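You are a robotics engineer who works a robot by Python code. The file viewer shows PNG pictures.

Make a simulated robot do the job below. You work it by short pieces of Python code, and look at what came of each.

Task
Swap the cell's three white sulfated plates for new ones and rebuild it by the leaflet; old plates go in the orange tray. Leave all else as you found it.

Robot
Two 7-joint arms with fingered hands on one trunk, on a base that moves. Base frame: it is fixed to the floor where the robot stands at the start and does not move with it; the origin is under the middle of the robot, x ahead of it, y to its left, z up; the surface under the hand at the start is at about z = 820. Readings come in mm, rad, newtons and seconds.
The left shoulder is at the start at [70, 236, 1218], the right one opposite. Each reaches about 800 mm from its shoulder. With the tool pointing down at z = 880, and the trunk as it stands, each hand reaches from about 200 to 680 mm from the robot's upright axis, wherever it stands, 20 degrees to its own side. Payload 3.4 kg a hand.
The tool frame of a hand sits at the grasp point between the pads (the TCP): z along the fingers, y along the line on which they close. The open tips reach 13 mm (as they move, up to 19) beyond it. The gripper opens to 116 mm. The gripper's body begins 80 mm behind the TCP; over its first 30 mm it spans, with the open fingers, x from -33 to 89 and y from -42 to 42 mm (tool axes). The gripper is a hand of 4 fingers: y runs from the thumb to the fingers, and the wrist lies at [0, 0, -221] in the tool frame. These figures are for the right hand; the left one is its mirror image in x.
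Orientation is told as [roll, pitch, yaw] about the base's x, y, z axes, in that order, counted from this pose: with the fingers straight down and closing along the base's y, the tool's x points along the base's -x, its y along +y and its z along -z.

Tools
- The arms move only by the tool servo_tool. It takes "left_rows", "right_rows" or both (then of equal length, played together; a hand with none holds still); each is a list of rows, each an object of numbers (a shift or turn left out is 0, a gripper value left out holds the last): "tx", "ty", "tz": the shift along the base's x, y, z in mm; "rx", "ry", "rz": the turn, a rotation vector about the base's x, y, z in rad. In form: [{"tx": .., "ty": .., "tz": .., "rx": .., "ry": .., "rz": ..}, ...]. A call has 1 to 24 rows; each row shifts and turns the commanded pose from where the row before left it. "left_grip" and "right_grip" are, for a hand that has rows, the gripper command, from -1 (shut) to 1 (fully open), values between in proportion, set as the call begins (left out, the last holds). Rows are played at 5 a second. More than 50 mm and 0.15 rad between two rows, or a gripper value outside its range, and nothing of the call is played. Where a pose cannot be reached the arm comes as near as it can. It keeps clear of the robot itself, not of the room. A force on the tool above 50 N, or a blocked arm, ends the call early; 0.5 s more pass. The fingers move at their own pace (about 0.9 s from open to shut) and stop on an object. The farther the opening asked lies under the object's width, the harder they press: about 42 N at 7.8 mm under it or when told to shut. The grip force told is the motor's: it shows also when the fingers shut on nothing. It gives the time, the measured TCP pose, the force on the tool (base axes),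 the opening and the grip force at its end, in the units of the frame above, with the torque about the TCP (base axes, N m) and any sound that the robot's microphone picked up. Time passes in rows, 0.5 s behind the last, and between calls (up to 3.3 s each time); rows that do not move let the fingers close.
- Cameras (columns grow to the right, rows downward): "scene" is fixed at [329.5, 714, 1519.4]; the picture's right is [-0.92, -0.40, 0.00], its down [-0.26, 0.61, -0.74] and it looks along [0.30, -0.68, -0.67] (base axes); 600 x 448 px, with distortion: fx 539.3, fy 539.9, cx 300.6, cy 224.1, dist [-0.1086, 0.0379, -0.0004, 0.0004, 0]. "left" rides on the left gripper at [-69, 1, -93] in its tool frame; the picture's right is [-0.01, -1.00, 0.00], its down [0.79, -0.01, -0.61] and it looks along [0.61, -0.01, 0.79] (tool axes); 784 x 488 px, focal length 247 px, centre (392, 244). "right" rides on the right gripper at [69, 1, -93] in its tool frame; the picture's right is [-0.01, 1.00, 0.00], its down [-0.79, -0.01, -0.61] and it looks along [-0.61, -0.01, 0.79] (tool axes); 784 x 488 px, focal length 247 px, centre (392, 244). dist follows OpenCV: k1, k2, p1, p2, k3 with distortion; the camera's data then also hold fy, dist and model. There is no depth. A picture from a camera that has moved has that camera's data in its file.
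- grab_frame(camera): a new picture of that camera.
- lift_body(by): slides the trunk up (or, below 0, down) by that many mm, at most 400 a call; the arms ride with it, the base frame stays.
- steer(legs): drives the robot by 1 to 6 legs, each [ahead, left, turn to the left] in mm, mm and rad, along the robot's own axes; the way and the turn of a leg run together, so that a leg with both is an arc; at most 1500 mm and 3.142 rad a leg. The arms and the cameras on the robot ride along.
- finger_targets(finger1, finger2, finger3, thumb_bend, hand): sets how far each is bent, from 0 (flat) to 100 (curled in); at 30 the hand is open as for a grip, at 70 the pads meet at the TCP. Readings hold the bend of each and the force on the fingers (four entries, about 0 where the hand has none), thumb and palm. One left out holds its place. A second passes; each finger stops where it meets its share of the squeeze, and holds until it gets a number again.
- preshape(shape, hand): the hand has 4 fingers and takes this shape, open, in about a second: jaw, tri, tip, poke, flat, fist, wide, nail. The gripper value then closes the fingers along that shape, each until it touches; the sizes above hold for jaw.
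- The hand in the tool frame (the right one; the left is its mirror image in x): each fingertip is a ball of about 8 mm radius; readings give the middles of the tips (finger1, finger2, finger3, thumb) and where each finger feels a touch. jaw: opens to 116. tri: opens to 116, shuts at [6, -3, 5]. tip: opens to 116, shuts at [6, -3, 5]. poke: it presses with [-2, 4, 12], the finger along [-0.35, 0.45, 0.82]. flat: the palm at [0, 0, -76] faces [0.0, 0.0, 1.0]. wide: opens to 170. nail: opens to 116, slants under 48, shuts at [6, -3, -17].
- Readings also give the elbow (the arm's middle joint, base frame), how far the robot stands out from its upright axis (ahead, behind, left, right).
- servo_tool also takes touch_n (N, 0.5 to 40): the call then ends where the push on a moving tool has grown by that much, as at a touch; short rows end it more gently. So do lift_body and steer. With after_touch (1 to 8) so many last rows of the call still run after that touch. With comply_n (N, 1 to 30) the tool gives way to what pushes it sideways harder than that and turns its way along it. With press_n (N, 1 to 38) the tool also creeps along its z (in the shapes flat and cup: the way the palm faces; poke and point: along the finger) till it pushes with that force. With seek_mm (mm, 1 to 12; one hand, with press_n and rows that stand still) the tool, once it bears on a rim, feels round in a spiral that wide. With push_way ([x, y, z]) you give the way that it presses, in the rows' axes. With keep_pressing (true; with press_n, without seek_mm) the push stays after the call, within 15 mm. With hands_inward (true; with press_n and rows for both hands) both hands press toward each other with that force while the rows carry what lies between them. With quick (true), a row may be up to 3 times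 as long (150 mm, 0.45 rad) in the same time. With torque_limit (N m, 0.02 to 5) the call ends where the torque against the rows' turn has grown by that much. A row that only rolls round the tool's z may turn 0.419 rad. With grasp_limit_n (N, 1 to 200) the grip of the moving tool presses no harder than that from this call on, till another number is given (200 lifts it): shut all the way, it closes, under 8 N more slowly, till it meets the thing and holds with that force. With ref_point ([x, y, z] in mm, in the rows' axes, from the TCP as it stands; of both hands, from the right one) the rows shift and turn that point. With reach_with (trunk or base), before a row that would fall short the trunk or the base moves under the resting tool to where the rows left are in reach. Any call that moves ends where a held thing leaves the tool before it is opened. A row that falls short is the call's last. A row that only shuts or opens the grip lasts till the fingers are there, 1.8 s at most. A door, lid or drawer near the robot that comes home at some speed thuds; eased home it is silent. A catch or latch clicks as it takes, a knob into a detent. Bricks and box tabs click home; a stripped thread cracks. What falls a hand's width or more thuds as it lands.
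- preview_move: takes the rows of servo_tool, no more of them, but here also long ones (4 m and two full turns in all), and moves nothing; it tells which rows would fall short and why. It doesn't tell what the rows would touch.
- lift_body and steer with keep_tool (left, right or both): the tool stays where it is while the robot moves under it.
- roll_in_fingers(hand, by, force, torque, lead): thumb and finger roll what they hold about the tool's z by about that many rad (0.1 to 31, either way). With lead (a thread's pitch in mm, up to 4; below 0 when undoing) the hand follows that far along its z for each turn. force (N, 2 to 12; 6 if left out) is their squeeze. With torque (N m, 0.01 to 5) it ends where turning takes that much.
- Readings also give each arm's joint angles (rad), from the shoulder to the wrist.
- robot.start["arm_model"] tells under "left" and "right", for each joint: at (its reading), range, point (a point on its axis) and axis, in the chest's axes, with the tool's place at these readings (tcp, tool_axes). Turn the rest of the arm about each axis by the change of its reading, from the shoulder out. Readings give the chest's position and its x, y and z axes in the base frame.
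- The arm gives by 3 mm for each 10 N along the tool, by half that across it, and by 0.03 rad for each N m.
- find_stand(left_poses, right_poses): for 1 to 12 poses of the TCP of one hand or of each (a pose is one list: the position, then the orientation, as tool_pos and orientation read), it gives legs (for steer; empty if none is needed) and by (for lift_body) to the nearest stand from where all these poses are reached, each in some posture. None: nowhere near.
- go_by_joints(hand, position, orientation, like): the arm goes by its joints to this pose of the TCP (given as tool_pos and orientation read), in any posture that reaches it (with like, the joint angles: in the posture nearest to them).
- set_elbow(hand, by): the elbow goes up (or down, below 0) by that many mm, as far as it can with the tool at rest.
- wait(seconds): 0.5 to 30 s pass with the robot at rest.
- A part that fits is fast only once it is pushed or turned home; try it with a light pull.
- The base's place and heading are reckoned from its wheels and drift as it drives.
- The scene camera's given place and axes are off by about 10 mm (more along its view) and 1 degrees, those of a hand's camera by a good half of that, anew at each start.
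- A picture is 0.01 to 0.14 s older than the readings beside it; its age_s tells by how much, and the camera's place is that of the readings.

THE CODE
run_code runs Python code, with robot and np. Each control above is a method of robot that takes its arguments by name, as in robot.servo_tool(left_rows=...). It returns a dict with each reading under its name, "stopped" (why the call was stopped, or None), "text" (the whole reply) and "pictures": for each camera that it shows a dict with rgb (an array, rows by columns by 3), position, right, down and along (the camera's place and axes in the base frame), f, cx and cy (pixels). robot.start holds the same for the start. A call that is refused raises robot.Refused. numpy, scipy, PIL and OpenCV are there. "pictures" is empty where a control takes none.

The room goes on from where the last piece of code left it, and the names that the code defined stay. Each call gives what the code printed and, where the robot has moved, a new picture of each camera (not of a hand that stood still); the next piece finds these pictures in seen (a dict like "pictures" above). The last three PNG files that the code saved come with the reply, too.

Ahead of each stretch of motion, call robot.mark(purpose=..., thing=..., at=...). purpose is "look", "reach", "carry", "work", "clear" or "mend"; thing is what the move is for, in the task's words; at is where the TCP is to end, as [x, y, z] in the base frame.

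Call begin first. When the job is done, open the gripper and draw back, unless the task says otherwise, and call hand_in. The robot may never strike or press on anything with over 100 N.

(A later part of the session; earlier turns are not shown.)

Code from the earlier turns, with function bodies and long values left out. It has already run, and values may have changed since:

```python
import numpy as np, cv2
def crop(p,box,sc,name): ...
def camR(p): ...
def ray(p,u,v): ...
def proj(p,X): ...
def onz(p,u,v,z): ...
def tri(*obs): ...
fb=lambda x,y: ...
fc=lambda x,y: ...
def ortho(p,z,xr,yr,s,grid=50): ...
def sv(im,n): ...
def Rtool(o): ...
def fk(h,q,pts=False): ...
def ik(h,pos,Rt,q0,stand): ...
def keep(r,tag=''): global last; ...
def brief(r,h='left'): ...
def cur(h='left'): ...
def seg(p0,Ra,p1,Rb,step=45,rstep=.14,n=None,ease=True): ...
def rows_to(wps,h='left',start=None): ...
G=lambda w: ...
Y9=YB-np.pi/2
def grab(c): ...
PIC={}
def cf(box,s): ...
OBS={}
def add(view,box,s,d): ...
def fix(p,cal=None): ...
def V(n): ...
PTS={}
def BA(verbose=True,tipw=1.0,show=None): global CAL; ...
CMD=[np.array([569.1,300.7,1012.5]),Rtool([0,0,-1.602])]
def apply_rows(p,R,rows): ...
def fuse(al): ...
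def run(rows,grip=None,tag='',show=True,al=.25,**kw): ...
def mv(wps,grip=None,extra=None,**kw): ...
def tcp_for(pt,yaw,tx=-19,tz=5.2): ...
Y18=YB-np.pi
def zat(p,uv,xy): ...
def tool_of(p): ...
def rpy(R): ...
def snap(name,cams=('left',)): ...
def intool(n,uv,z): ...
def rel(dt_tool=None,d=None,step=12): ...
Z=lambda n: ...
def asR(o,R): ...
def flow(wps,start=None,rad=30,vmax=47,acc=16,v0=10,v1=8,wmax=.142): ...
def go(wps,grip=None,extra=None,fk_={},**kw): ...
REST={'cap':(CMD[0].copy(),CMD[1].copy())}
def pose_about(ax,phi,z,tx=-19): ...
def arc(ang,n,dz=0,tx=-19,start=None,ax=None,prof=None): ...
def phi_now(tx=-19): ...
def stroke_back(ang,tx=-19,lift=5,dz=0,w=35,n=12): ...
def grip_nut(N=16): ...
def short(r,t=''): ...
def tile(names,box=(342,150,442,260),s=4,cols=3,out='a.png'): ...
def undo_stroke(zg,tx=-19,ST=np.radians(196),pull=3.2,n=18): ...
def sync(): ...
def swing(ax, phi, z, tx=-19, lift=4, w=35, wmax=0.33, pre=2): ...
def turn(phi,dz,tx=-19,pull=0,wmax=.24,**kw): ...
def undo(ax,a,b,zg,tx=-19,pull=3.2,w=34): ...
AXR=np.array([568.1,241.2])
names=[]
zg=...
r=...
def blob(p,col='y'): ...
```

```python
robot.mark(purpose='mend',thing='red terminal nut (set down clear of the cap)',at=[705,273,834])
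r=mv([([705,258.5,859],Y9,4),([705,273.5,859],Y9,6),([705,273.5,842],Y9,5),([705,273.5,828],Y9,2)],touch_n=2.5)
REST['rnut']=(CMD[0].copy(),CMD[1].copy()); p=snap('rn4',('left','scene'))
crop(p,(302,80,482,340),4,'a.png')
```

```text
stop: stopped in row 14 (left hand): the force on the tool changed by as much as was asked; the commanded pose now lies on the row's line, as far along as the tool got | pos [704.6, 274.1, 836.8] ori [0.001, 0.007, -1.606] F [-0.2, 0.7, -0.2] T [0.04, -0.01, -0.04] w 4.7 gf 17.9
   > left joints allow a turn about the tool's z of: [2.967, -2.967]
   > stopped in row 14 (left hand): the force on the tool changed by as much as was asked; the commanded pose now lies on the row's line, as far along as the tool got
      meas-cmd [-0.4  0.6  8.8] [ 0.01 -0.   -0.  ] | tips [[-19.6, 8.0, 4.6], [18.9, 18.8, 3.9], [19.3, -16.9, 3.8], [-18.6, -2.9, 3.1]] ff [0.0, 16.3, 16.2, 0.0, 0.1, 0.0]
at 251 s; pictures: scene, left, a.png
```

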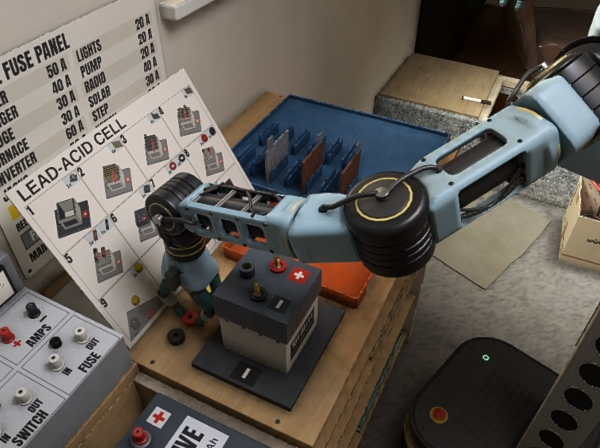

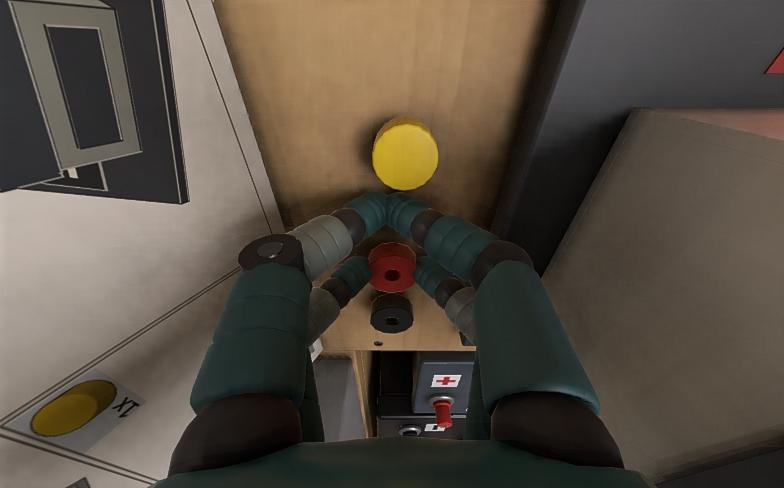

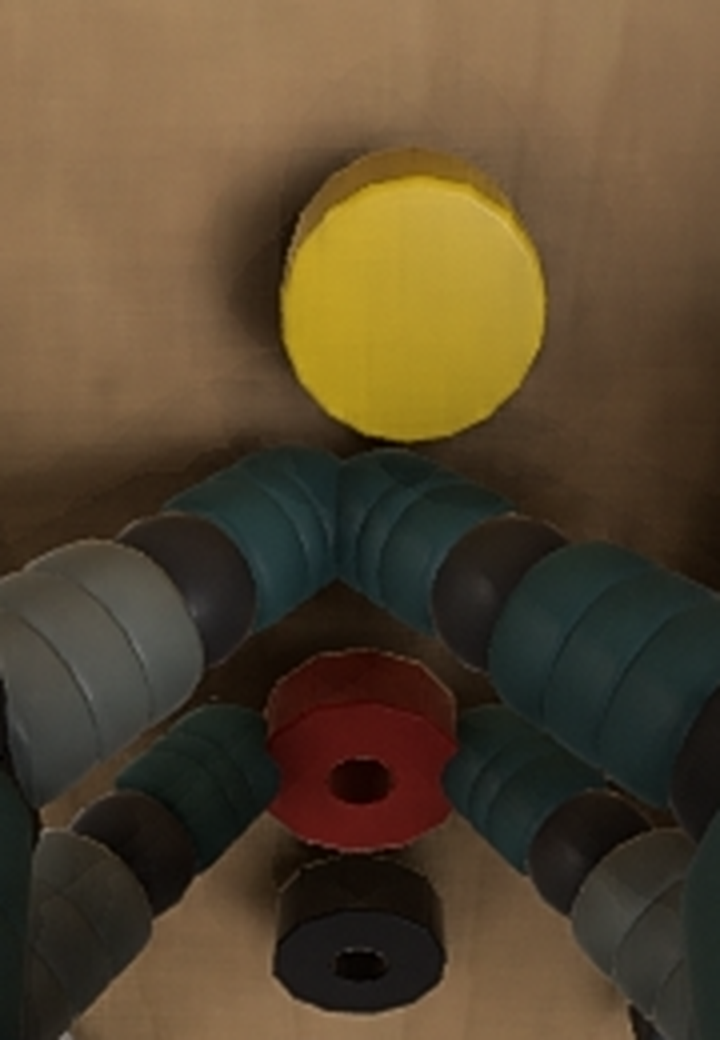

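```python
robot.mark(purpose='clear',thing='red terminal nut',at=list(CMD[0]+[0,0,50]))
r=run(Z(3)+flow([(CMD[0]+[0,0,50],None)],v1=25),grip=G(37))
snap('rn5')
robot.mark(purpose='reach',thing='black washer',at=[570,320,972])
r=go([([703,276,1030],Y9),([570,320.5,1030],Y9)],fk_=dict(v0=25,vmax=40))
r=keep(robot.preshape(shape='nail',hand='left')); print(r['left_fingertips'])
r=go([([570,320.5,1000],Y9)],grip=G(36))
p=snap('w1',('left','scene'))
crop(PIC['rn5'],(292,60,492,300),4,'a.png');crop(p,(292,100,492,300),6,'b.png');crop(PIC['w1_scene'],(180,200,340,340),7,'c.png')
```

```text
stop: None | pos [704.1, 272.7, 885.8] ori [0.003, 0.007, -1.606] F [-0.2, -0.8, -0.1] T [-0.01, -0.01, -0.01] w 37.0 gf 0.0
   > left joints allow a turn about the tool's z of: [2.967, -2.967]
      meas-cmd [-0.5 -1.4 -1. ] [-0. -0. -0.] | tips [[-19.0, 26.6, 5.5], [19.8, 26.1, 5.3], [18.4, -26.5, 5.4], [-19.0, -26.6, 4.6]] ff [0.0, 0.0, 0.0, 0.0, 0.0, 0.0]
stop: None | pos [568.5, 320.9, 1030.3] ori [-0.003, 0.002, -1.601] F [-1.1, -0.9, 0.6] T [0.01, -0.02, 0.02] w 37.0 gf 0.0
   > left joints allow a turn about the tool's z of: [3.142, -3.316]
      meas-cmd [-1.5  0.4  0.3] [0. 0. 0.] | tips [[-19.0, 26.6, 5.5], [19.8, 26.1, 5.3], [18.4, -26.5, 5.4], [-19.0, -26.6, 4.6]] ff [0.2, 0.0, 0.0, 0.1, 0.0, 0.1]
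[[-19.3, 64.7, 5.0], [19.2, 65.6, 5.8], [18.6, -65.0, 5.8], [-18.9, -65.2, 4.9]]
stop: None | pos [570.4, 320.2, 998.8] ori [-0.003, 0.002, -1.601] F [-1.0, 0.1, 0.4] T [-0.03, 0.0, -0.01] w 56.3 gf 0.0
   > left joints allow a turn about the tool's z of: [3.142, -3.491]
      meas-cmd [ 0.4 -0.3 -1.2] [0. 0. 0.] | tips [[-19.1, 36.8, -3.9], [19.1, 35.5, -6.1], [19.2, -37.9, -4.1], [-17.7, -28.8, -12.2]] ff [0.0, 0.0, 0.1, 0.0, 0.0, 0.0]
at 258 s; pictures: scene, left, a.png, b.png, c.png
```

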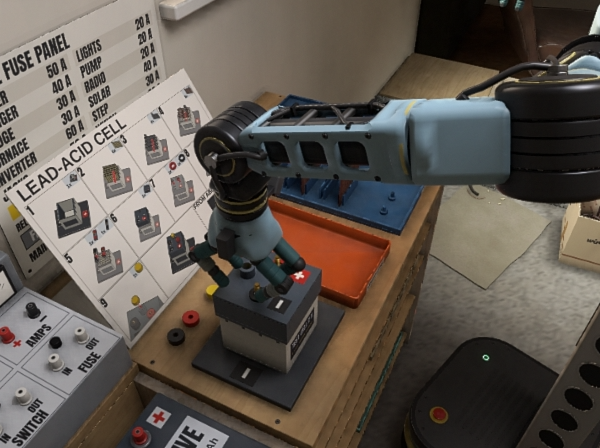

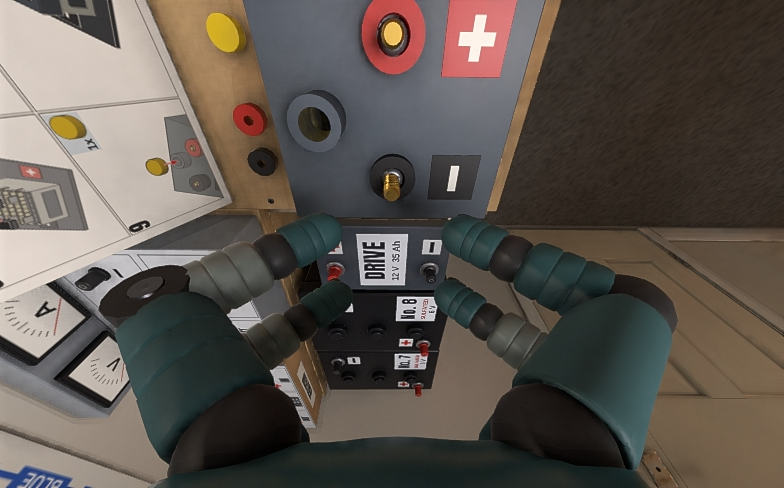

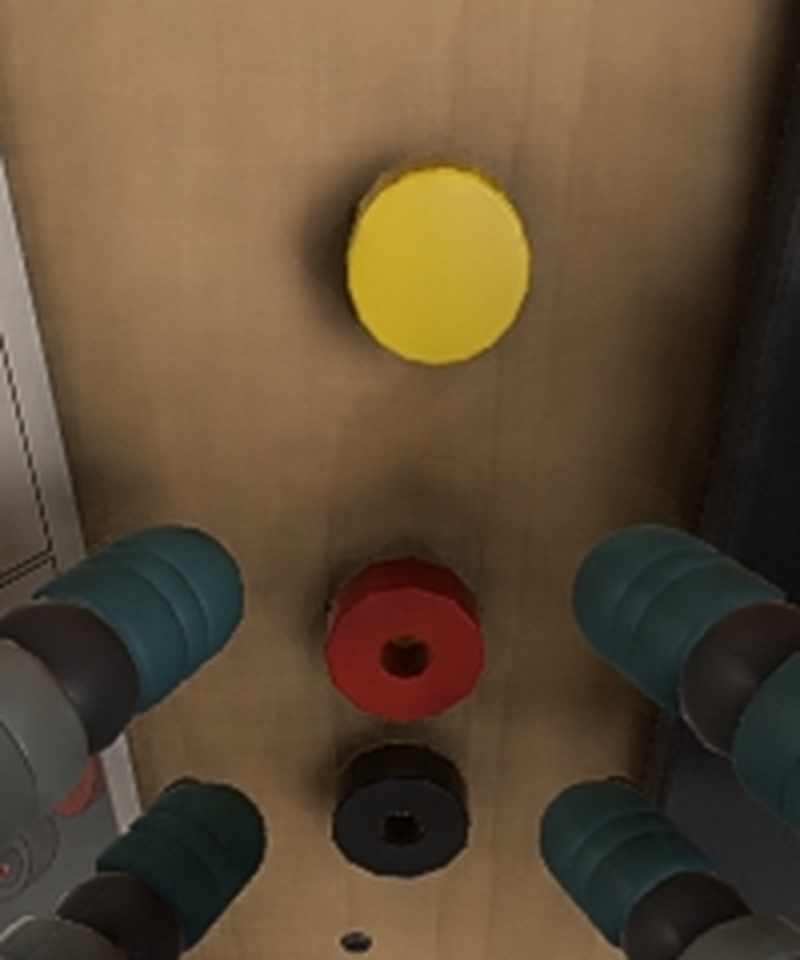

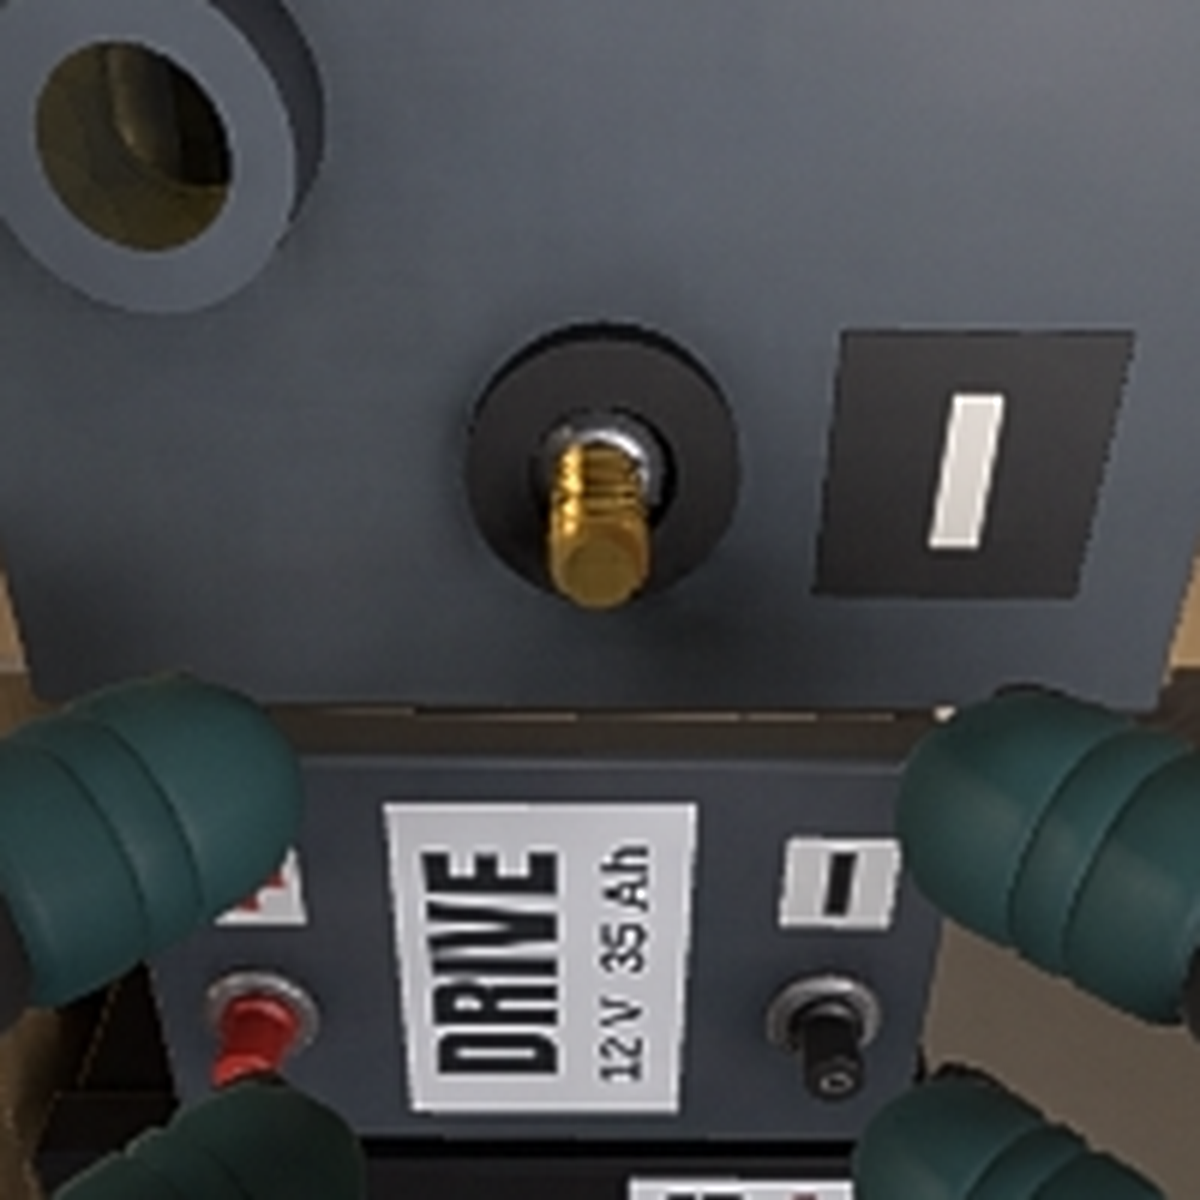

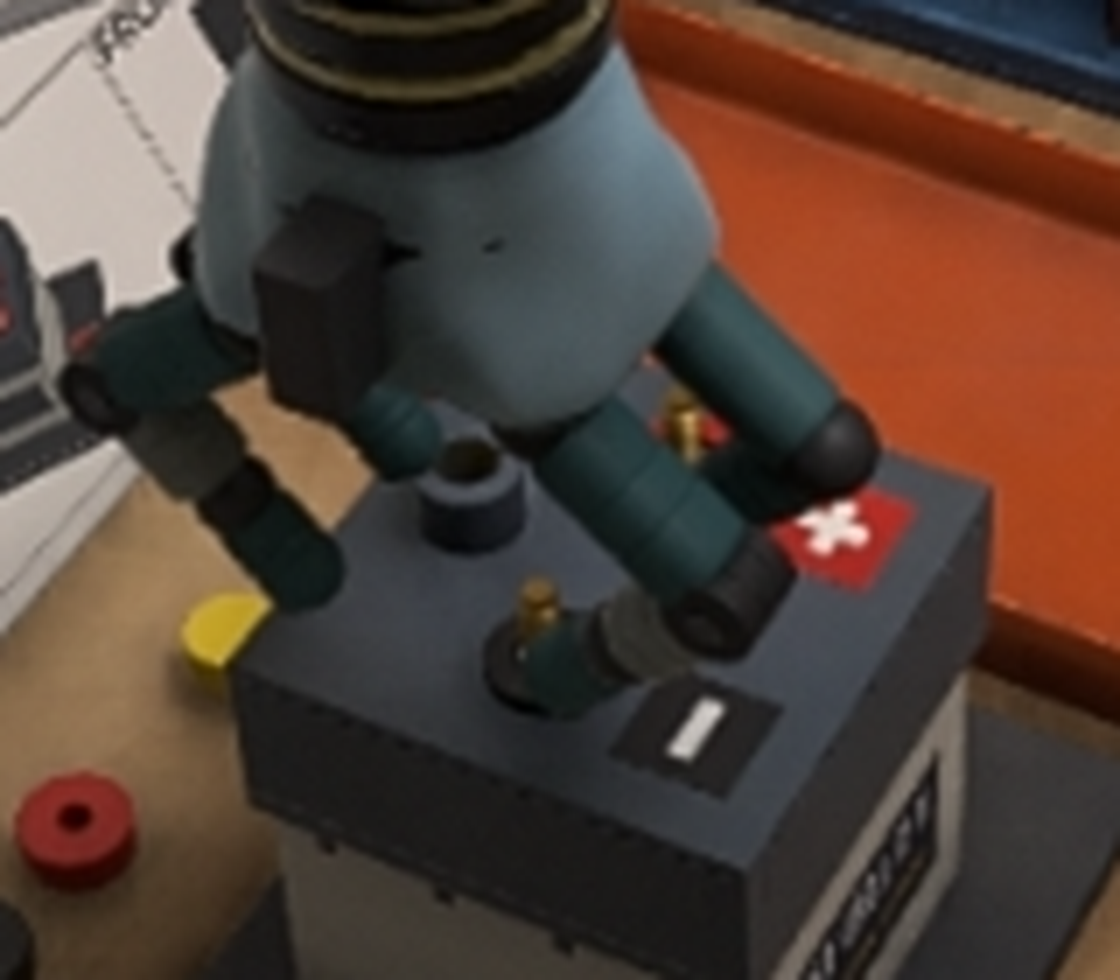

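```python
f=cf((292,100),6)
add('w1',(292,100),6,{'bpost':(599,572),'mi_c4':(842,331),'mi_c1':(1135,332),'minus':(967,472)})
p=V('w1')
for z in (963,964,965): print(z,intool('w1',f(604,469),z),np.linalg.norm(onz(p,*f(467,462),z)-onz(p,*f(741,462),z)))
print(intool('w1',f(599,572),982.5))
X,T=intool('w1',f(604,469),964)
r=mv([rel([T[0]+19,T[1],12],step=12),rel([T[0]+19,T[1],38],step=9),rel([T[0]+19,T[1],54],step=2)],touch_n=2.5)
p=snap('w2',('left','scene'))
crop(p,(292,140,492,340),6,'b.png');crop(PIC['w2_scene'],(180,200,340,340),7,'c.png')
```

```text
963 (array([568.28, 301.19, 963.  ]), array([-19.99,   0.34,  36.74])) 24.826845352509707
964 (array([568.28, 300.77, 964.  ]), array([-20.4 ,   0.35,  35.74])) 24.633628537276895
965 (array([568.27, 300.35, 965.  ]), array([-20.82,   0.35,  34.74])) 24.440411722044082
(array([568.84, 301.7 , 982.5 ]), array([-19.41,   0.79,  17.24]))
stop: stopped in row 12 (left hand): the force on the tool changed by as much as was asked; the commanded pose now lies on the row's line, as far along as the tool got | pos [570.3, 318.1, 952.5] ori [-0.003, 0.002, -1.601] F [-0.1, 0.0, -0.2] T [0.02, 0.01, -0.01] w 36.0 gf 0.1
   > left joints allow a turn about the tool's z of: [3.142, -2.967]
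   > stopped in row 12 (left hand): the force on the tool changed by as much as was asked; the commanded pose now lies on the row's line, as far along as the tool got
      meas-cmd [-0.1 -0.9  6.8] [0. 0. 0.] | tips [[-19.0, 25.0, -16.5], [18.9, 25.5, -17.4], [18.6, -25.1, -17.2], [-18.8, -24.5, -16.8]] ff [0.1, 0.0, 0.0, 0.0, 0.0, 0.0]
at 261 s; pictures: scene, left, b.png, c.png
```

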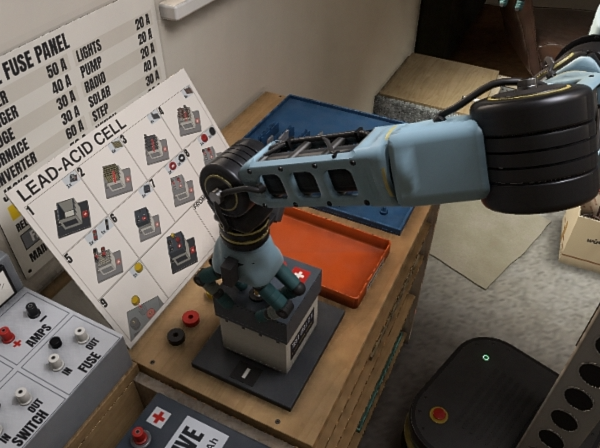

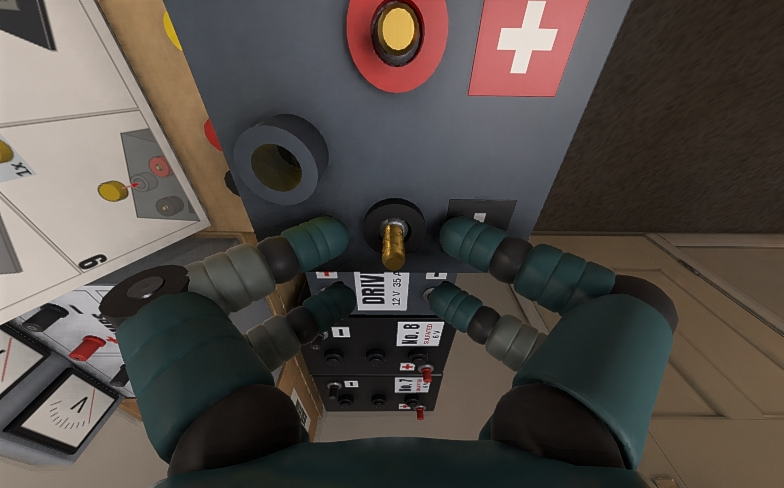

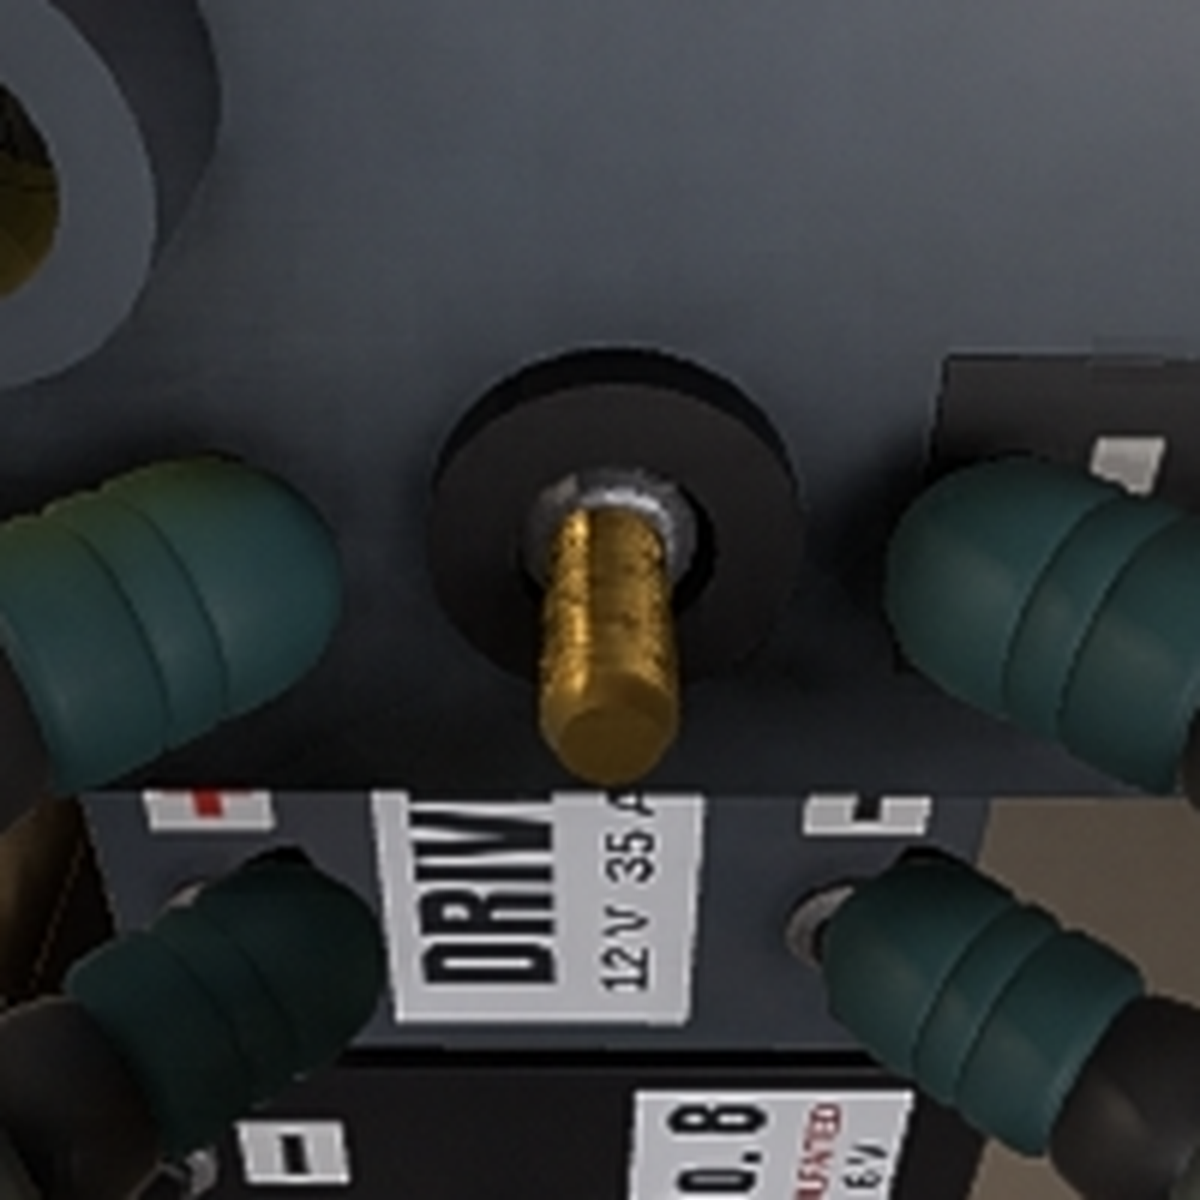

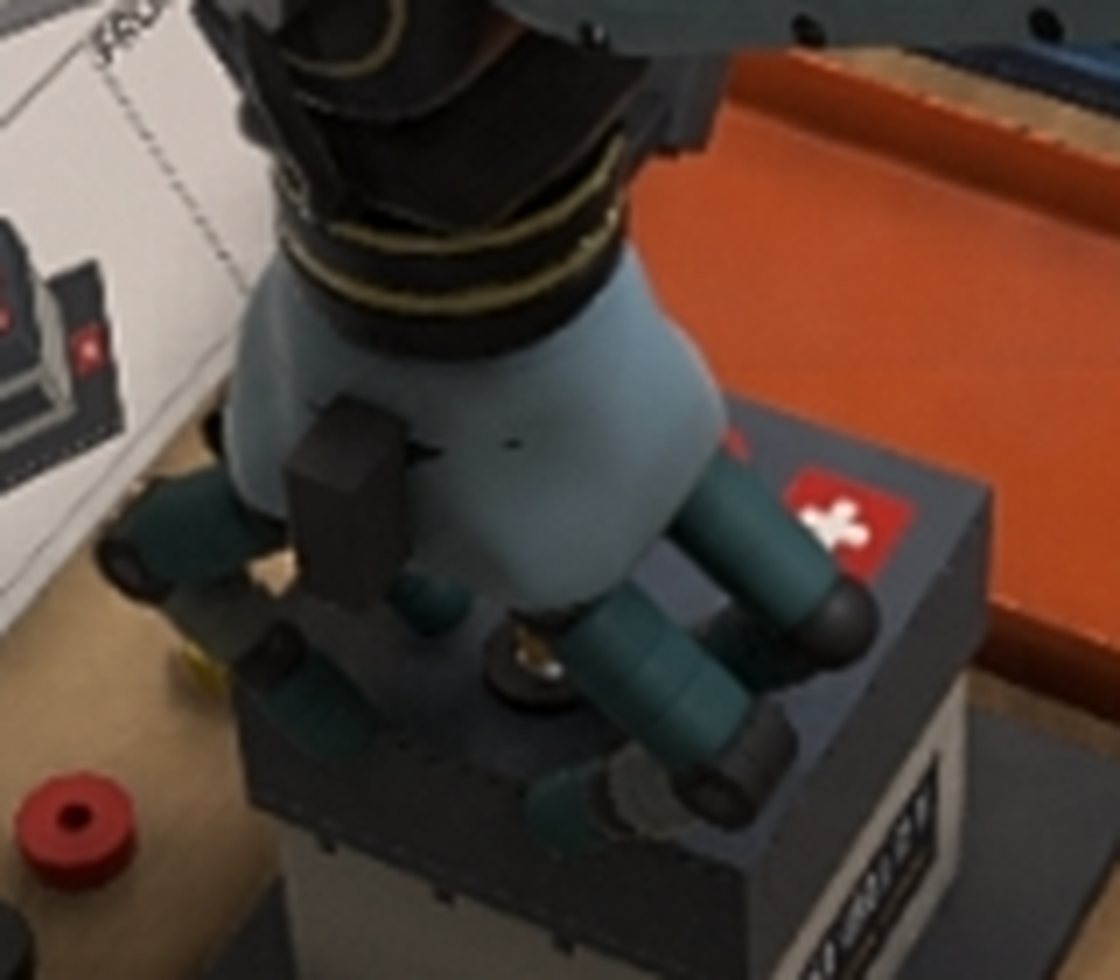

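```python
f=cf((292,140),6)
add('w2',(292,140),6,{'bpost':(608,742),'mi_c4':(946,356)})
for z in (963,964,965): print(z,intool('w2',f(617,538),z))
print(intool('w2',f(608,742),982.5))
r=run(Z(3),press_n=3)
r=run(Z(9),grip=-1,grasp_limit_n=5,press_n=3)
print(r['left_touch']); snap('w3')
robot.mark(purpose='carry',thing='black washer (to its peg)',at=[517,-96,825])
r=mv([rel(d=[0,0,8],step=4)],touch_n=5)
print(r['left_touch'])
p=snap('w4',('left','scene'))
tile(['w3','w4'],box=(322,160,462,300),s=4.8,cols=2)
```

```text
963 (array([567.79, 300.51, 963.  ]), array([-18.4 ,  -0.42, -10.78]))
964 (array([567.79, 299.83, 964.  ]), array([-19.08,  -0.4 , -11.78]))
965 (array([567.79, 299.14, 965.  ]), array([-19.76,  -0.38, -12.78]))
(array([568.59, 300.95, 982.5 ]), array([-17.89,   0.26, -30.28]))
stop: None | pos [570.0, 318.3, 952.1] ori [-0.003, 0.002, -1.601] F [0.6, 0.1, 3.3] T [-0.07, 0.02, -0.01] w 35.2 gf 0.0
   > left joints allow a turn about the tool's z of: [3.142, -2.967]
      meas-cmd [-0.3  0.2 -0.4] [ 0. -0.  0.] | tips [[-19.0, 25.0, -16.5], [18.9, 25.5, -17.4], [18.6, -25.1, -17.2], [-18.8, -24.5, -16.8]] ff [1.5, 0.1, 0.0, 0.0, 2.0, 0.1]
stop: None | pos [570.4, 317.1, 951.4] ori [-0.002, 0.002, -1.601] F [1.3, -0.8, 3.9] T [-0.05, 0.01, -0.01] w 10.9 gf 5.1
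   > left joints allow a turn about the tool's z of: [3.142, -2.967]
      meas-cmd [ 0.4 -1.2 -0.7] [-0. -0. -0.] | tips [[-19.7, 16.1, -18.4], [18.8, 6.0, -18.4], [19.2, -5.2, -19.5], [-19.0, -14.9, -18.4]] ff [4.1, 0.0, 0.0, 0.0, 3.1, 0.1]
[[-17.1, 13.4, -12.2], None, None, [-17.2, -12.2, -12.9]]
stop: None | pos [571.4, 318.6, 957.4] ori [-0.003, 0.002, -1.601] F [-0.6, -0.4, -0.6] T [-0.01, 0.01, 0.01] w 10.1 gf 5.2
   > left joints allow a turn about the tool's z of: [3.142, -2.967]
      meas-cmd [ 1.   1.5 -2. ] [0. 0. 0.] | tips [[-18.4, 14.7, -18.3], [19.1, 6.2, -18.0], [18.6, -5.9, -18.0], [-19.0, -14.9, -18.4]] ff [2.8, 0.1, 0.0, 0.0, 2.9, 0.1]
[[-16.7, 12.8, -10.1], None, None, [-16.7, -12.1, -9.7]]
at 266 s; pictures: scene, left, a.png
```

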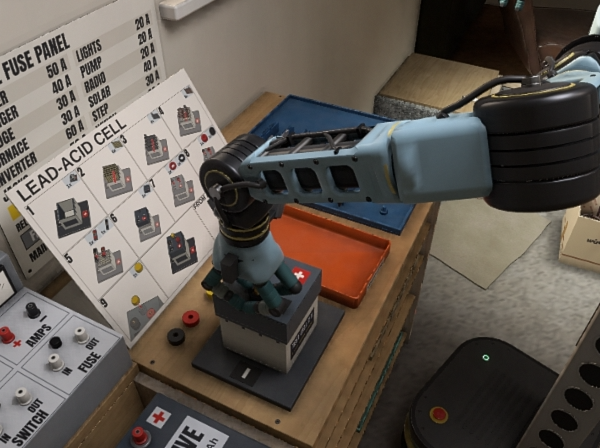

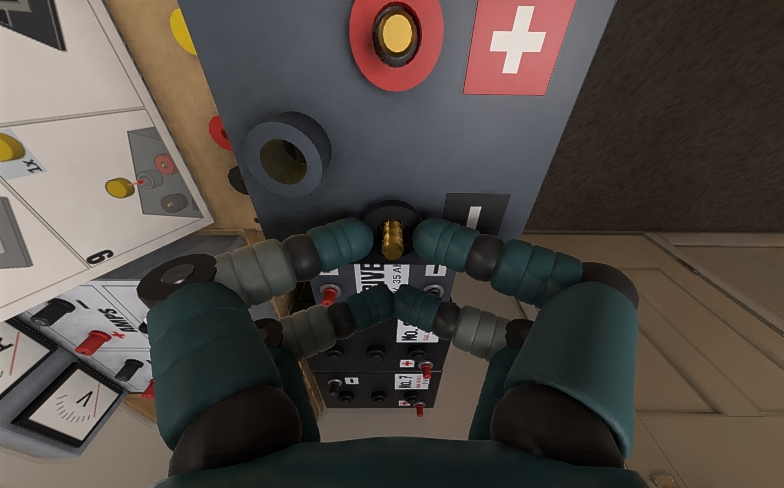

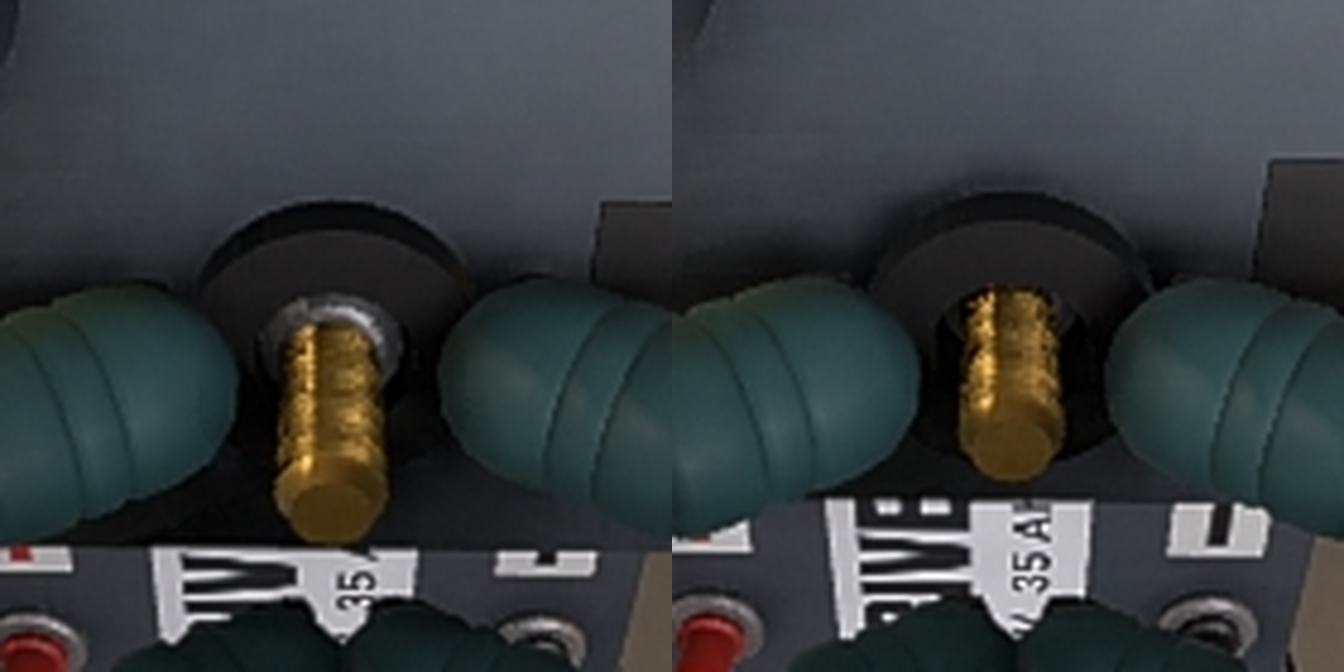

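```python
fa=cf((410,0),6); fr=cf((410,0),5)
for k,a,b in (('peg1',(388,787),(729,70)),('peg2',(570,735),(501,158))):
    print(k,tri((V('drive'),*fa(*a)),(PIC['drive_right'],*fr(*b))),onz(V('drive'),*fa(*a),838))
add('drive',(410,0),6,{'peg1':(388,787),'peg2':(570,735),'tray_c':(252,990),'pl1_tl':(330,500)})
r=mv([rel(d=[0,0,26],step=7)],touch_n=4); snap('w5')
if r['left_finger forces'][0]>1 and not r['stopped']:
    t=tcp_for([497,-96,0],Y18); 
    r=go([(CMD[0]+[0,0,30],None),([525,150,1012],Y9-.6),([t[0],t[1]+10,960],Y18),([t[0],t[1],880],Y18)],fk_=dict(vmax=40,acc=10))
    p=snap('w6',('left','scene'))
    tile(['w5','w6'],box=(292,100,492,300),s=3.5,cols=2)
```

```text
peg1 (array([497.8, -95.6, 843. ]), [3.5, 3.5]) [499.36 -98.2  838.  ]
peg2 (array([ 495.1, -145.3,  842.9]), [2.9, 2.9]) [ 496.08 -148.22  838.  ]
stop: None | pos [570.2, 318.3, 984.4] ori [-0.002, 0.002, -1.601] F [-1.2, -0.7, -0.5] T [-0.04, -0.02, 0.03] w 10.1 gf 5.3
   > left joints allow a turn about the tool's z of: [3.142, -3.491]
      meas-cmd [-0.4  0.8 -0.5] [-0. -0. -0.] | tips [[-18.7, 15.5, -18.4], [19.1, 6.2, -18.0], [18.6, -5.9, -18.0], [-19.0, -14.9, -18.4]] ff [2.7, 0.0, 0.1, 0.1, 2.8, 0.0]
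stop: stopped in row 17 (left hand): the held thing left the tool; the commanded pose is now the measured one | pos [516.0, -95.1, 904.8] ori [-0.005, -0.007, 3.105] F [-0.1, -0.5, -0.2] T [-0.03, -0.01, -0.02] w 0.0 gf 0.3
   > left joints allow a turn about the tool's z of: [2.793, -3.316]
   > heard: thud
   > stopped in row 17 (left hand): the held thing left the tool; the commanded pose is now the measured one
      meas-cmd [ 0.   1.5 24.8] [ 0.01  0.01 -0.  ] | tips [[-18.4, 8.2, -17.5], [18.9, 6.2, -15.6], [18.5, -6.1, -16.4], [-18.6, -6.7, -19.4]] ff [0.1, 0.0, 0.1, 0.0, 0.1, 0.0]
at 271 s; pictures: scene, left, a.png
```

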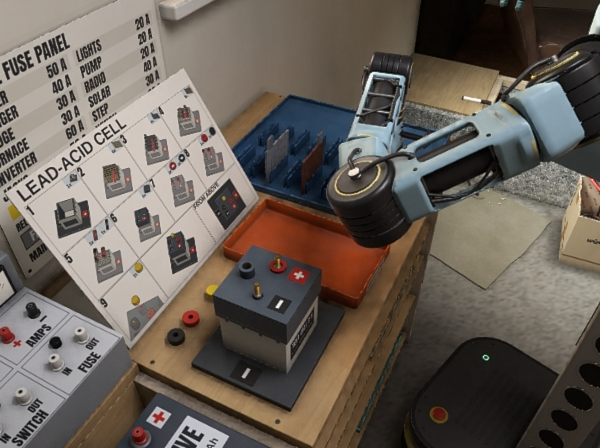

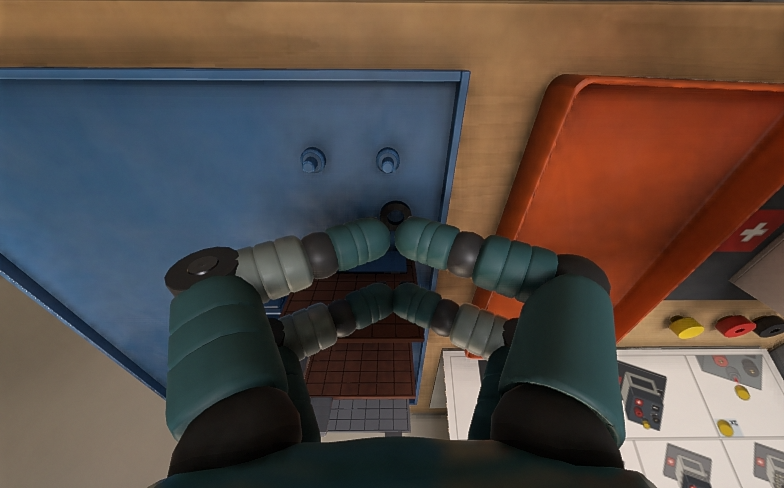

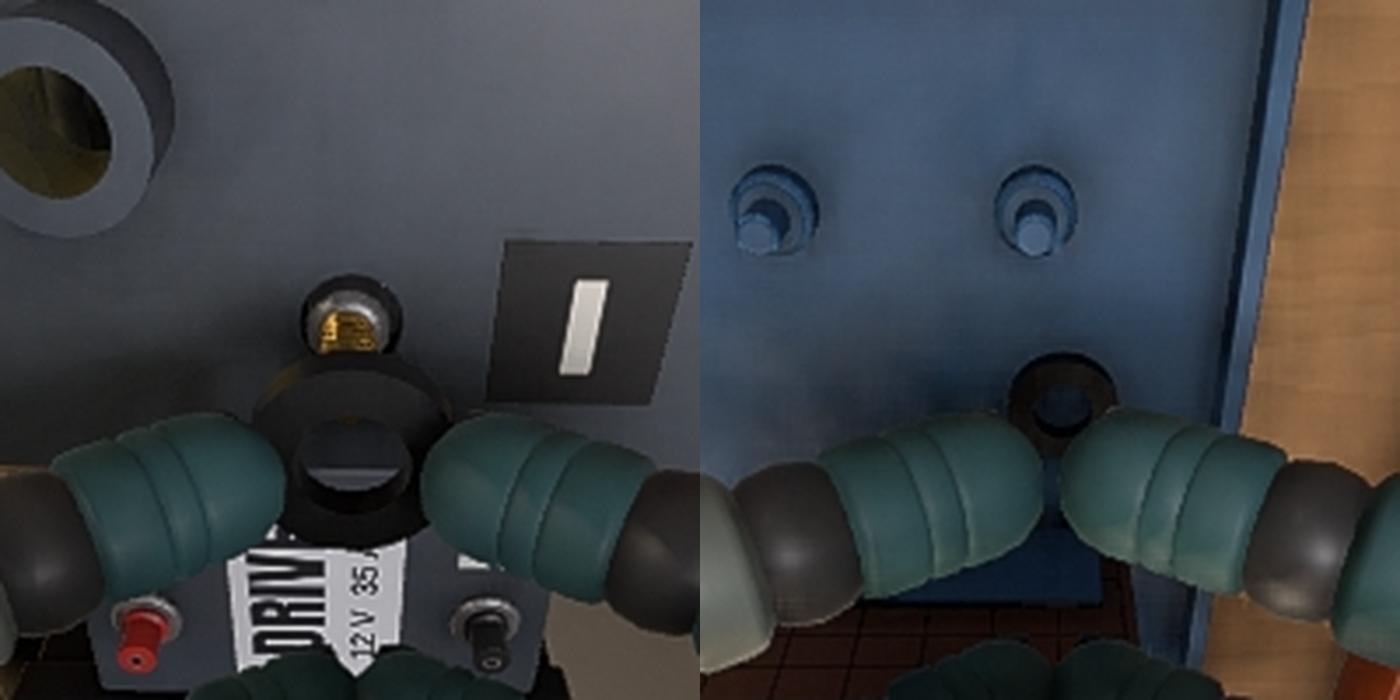

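```python
p=PIC['w6']
crop(p,(280,55,490,265),6,'a.png')
crop(p,(260,230,460,450),5,'b.png')
```

```text
at 271 s; pictures: a.png, b.png
```

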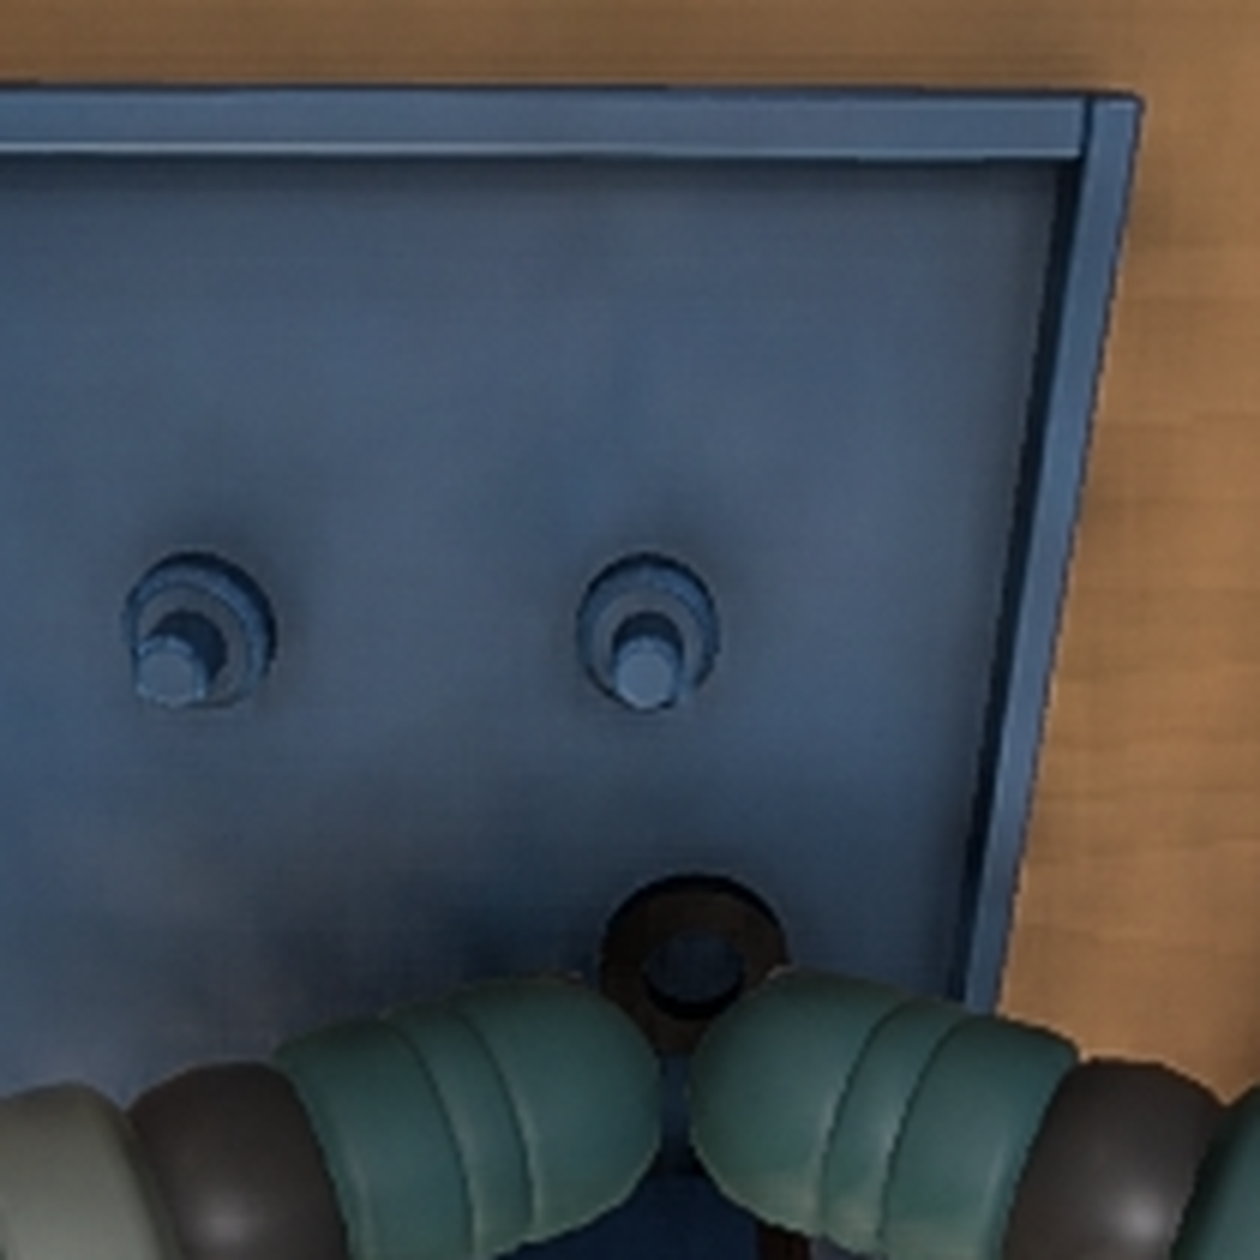

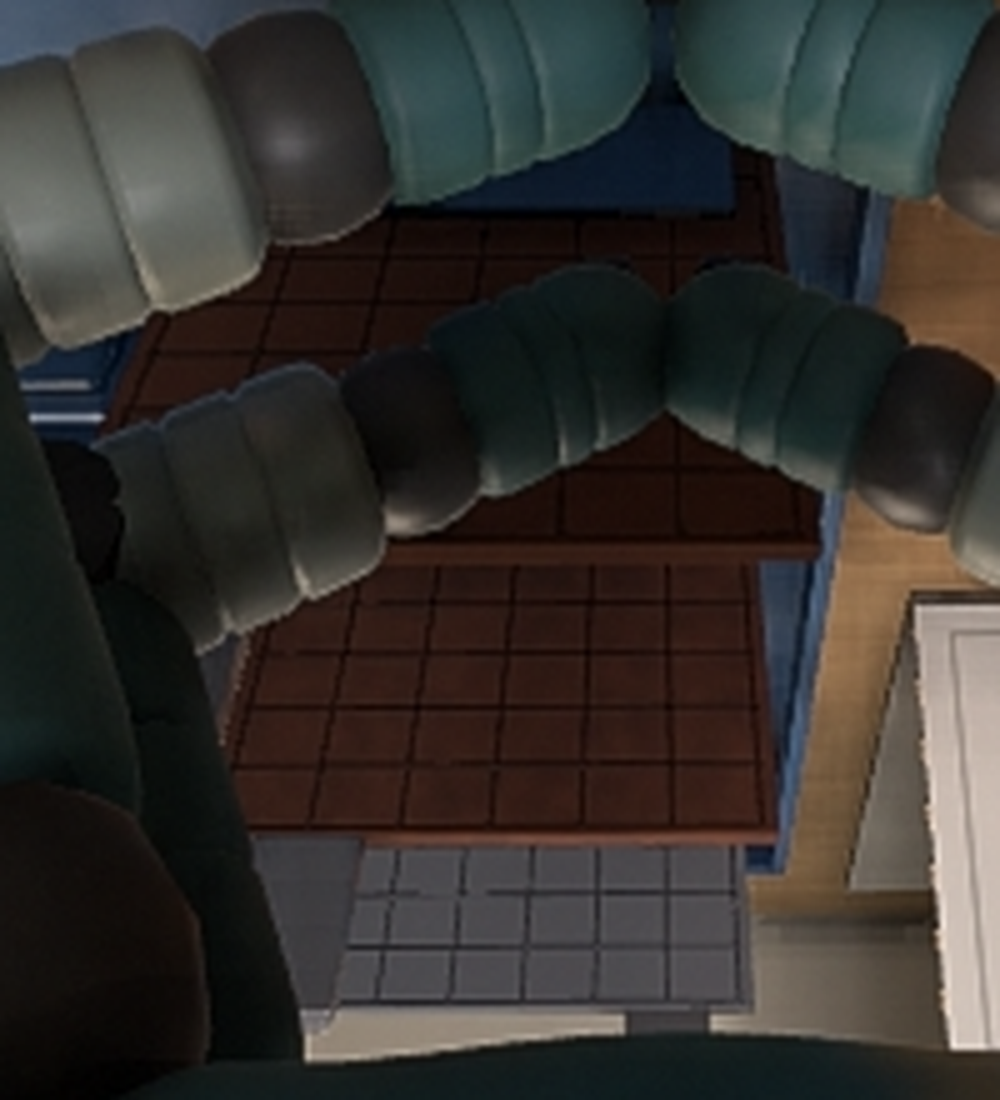

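```python
add('w6',(280,55),6,{'peg1':(645,674),'peg2':(170,672),'tray_c':(1141,97)})
add('w6',(260,230),5,{'pl1_tl':(820,560)})
OBS['drive']['pl1_tl']=fa(327,490)
BA(show=('peg1','peg2','tray_c','pl1_tl','bpost','rpost','mi_c4','pl_c3'))
f=cf((280,55),6);p=V('w6')
for z in (823,826,829): print(z,'washer',onz(p,*f(695,975),z+4),np.linalg.norm(onz(p,*f(600,965),z+4)-onz(p,*f(790,965),z+4)))
zr=PTS['tray_c'][2]
print('rim inner',onz(p,*f(0,152),zr),onz(p,*f(1082,158),zr),onz(p,*f(965,1000),zr))
c=PTS['peg1'][:2]
print('boss',zat(p,f(645,552),c+[-8.5,0]),zat(p,f(645,587),c+[-7.5,0]),zat(p,f(645,613),c+[-3.7,0]), onz(p,*f(577,630),826),onz(p,*f(720,630),826))
fb2=cf((260,230),5)
print('holder top',zat(p,fb2(734,212),[578,-90]),'plates',onz(p,*fb2(780,846),PTS['pl1_tl'][2]),onz(p,*fb2(752,1010),PTS['pl1_tl'][2]))
```

```text
CAL [ 0.01 -4.53 -1.51] [ 0.36  0.01 -0.37] sd [0.28 0.31 0.43] [0.11 0.11 0.12]
[('drive', 'cap', array([ 1. , -0.3])), ('c1', '[-19, 33.8, 5.3]', array([ 0.4, -1.3])), ('c1', '[-19, -33.8, 5.3]', array([ 0.5, -1.6])), ('c1', '[19, 33.8, 5.3]', array([0.6, 0.3])), ('c1', '[19, -33.8, 5.3]', array([-0.5,  0.3])), ('c2', '[-19, 20, 5.3]', array([ 0.4, -1.9])), ('c2', '[-19, -20, 5.3]', array([-0.5, -2.1])), ('c2', '[19, 19.3, 5.3]', array([0.6, 1.5])), ('c2', '[19, -20, 5.3]', array([0.5, 1.1])), ('c3', '[-19, 27.1, 5.2]', array([-0.4, -0.5])), ('c3', '[-19, -27.1, 5.2]', array([ 1. , -0.4])), ('c3', '[19, 27.1, 5.2]', array([-0.3,  1.3])), ('c3', '[19, -27.1, 5.2]', array([1.2, 1.3]))]
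bpost [569.2 302.  981.5] [0.2 0.3 0.6]
mi_c4 [547.5 290.  959.7] [0.2 0.2 0.6]
peg1 [498.9 -96.7 840.5] [0.6 0.5 1.7]
peg2 [ 496.1 -146.4  842.5] [0.7 0.8 1.7]
pl1_tl [586.3 -77.3 910.1] [0.8 0.4 0.8]
pl_c3 [546.2 255.8 960.3] [0.2 0.2 0.7]
rpost [566.6 242.  983.8] [0.2 0.2 0.7]
tray_c [450.4 -49.4 833.1] [0.4 0.6 2.1]
823 washer [544.48 -92.15 827.  ] 25.130408045064524
826 washer [542.68 -92.15 830.  ] 24.686135464746876
829 washer [540.88 -92.16 833.  ] 24.241862884429228
rim inner [ 450.61 -153.62  833.05] [454.65 -53.98 833.05] [546.02 -57.22 833.05]
boss [490.48 -96.24 825.3 ] [491.48 -96.21 834.66] [495.27 -96.41 831.43] [ 498.63 -104.43  826.  ] [499.25 -88.02 826.  ]
holder top [577.72 -84.96 855.52] plates [672.46 -80.2  910.15] [754.24 -84.22 910.15]
at 271 s; pictures: none, as the robot has not moved
```

```python
AXR=np.array([567.2,241.6])
pp,RR=pose_about(AXR,Y9,995,tx=19)
robot.mark(purpose='reach',thing='red washer',at=list(pp+[0,0,-43]))
r=go([([516,-85,960],Y18),([545,130,1020],Y9-.3),(pp+[0,0,22],RR),(pp,RR)],grip=G(35),fk_=dict(vmax=42,acc=12))
p=snap('w7',('left','scene'))
crop(p,(292,140,492,340),6,'b.png')
```

```text
stop: None | pos [565.6, 225.2, 994.8] ori [0.0, -0.001, -1.605] F [0.3, 0.6, 0.5] T [0.01, -0.03, 0.06] w 35.5 gf 0.1
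   > left joints allow a turn about the tool's z of: [3.316, -2.618]
      meas-cmd [-1.   2.6 -0.2] [-0.  0. -0.] | tips [[-19.4, 25.3, -17.4], [18.9, 24.5, -16.3], [18.6, -25.1, -17.3], [-19.0, -25.6, -16.7]] ff [0.0, 0.0, 0.0, 0.0, 0.0, 0.1]
at 275 s; pictures: scene, left, b.png
```

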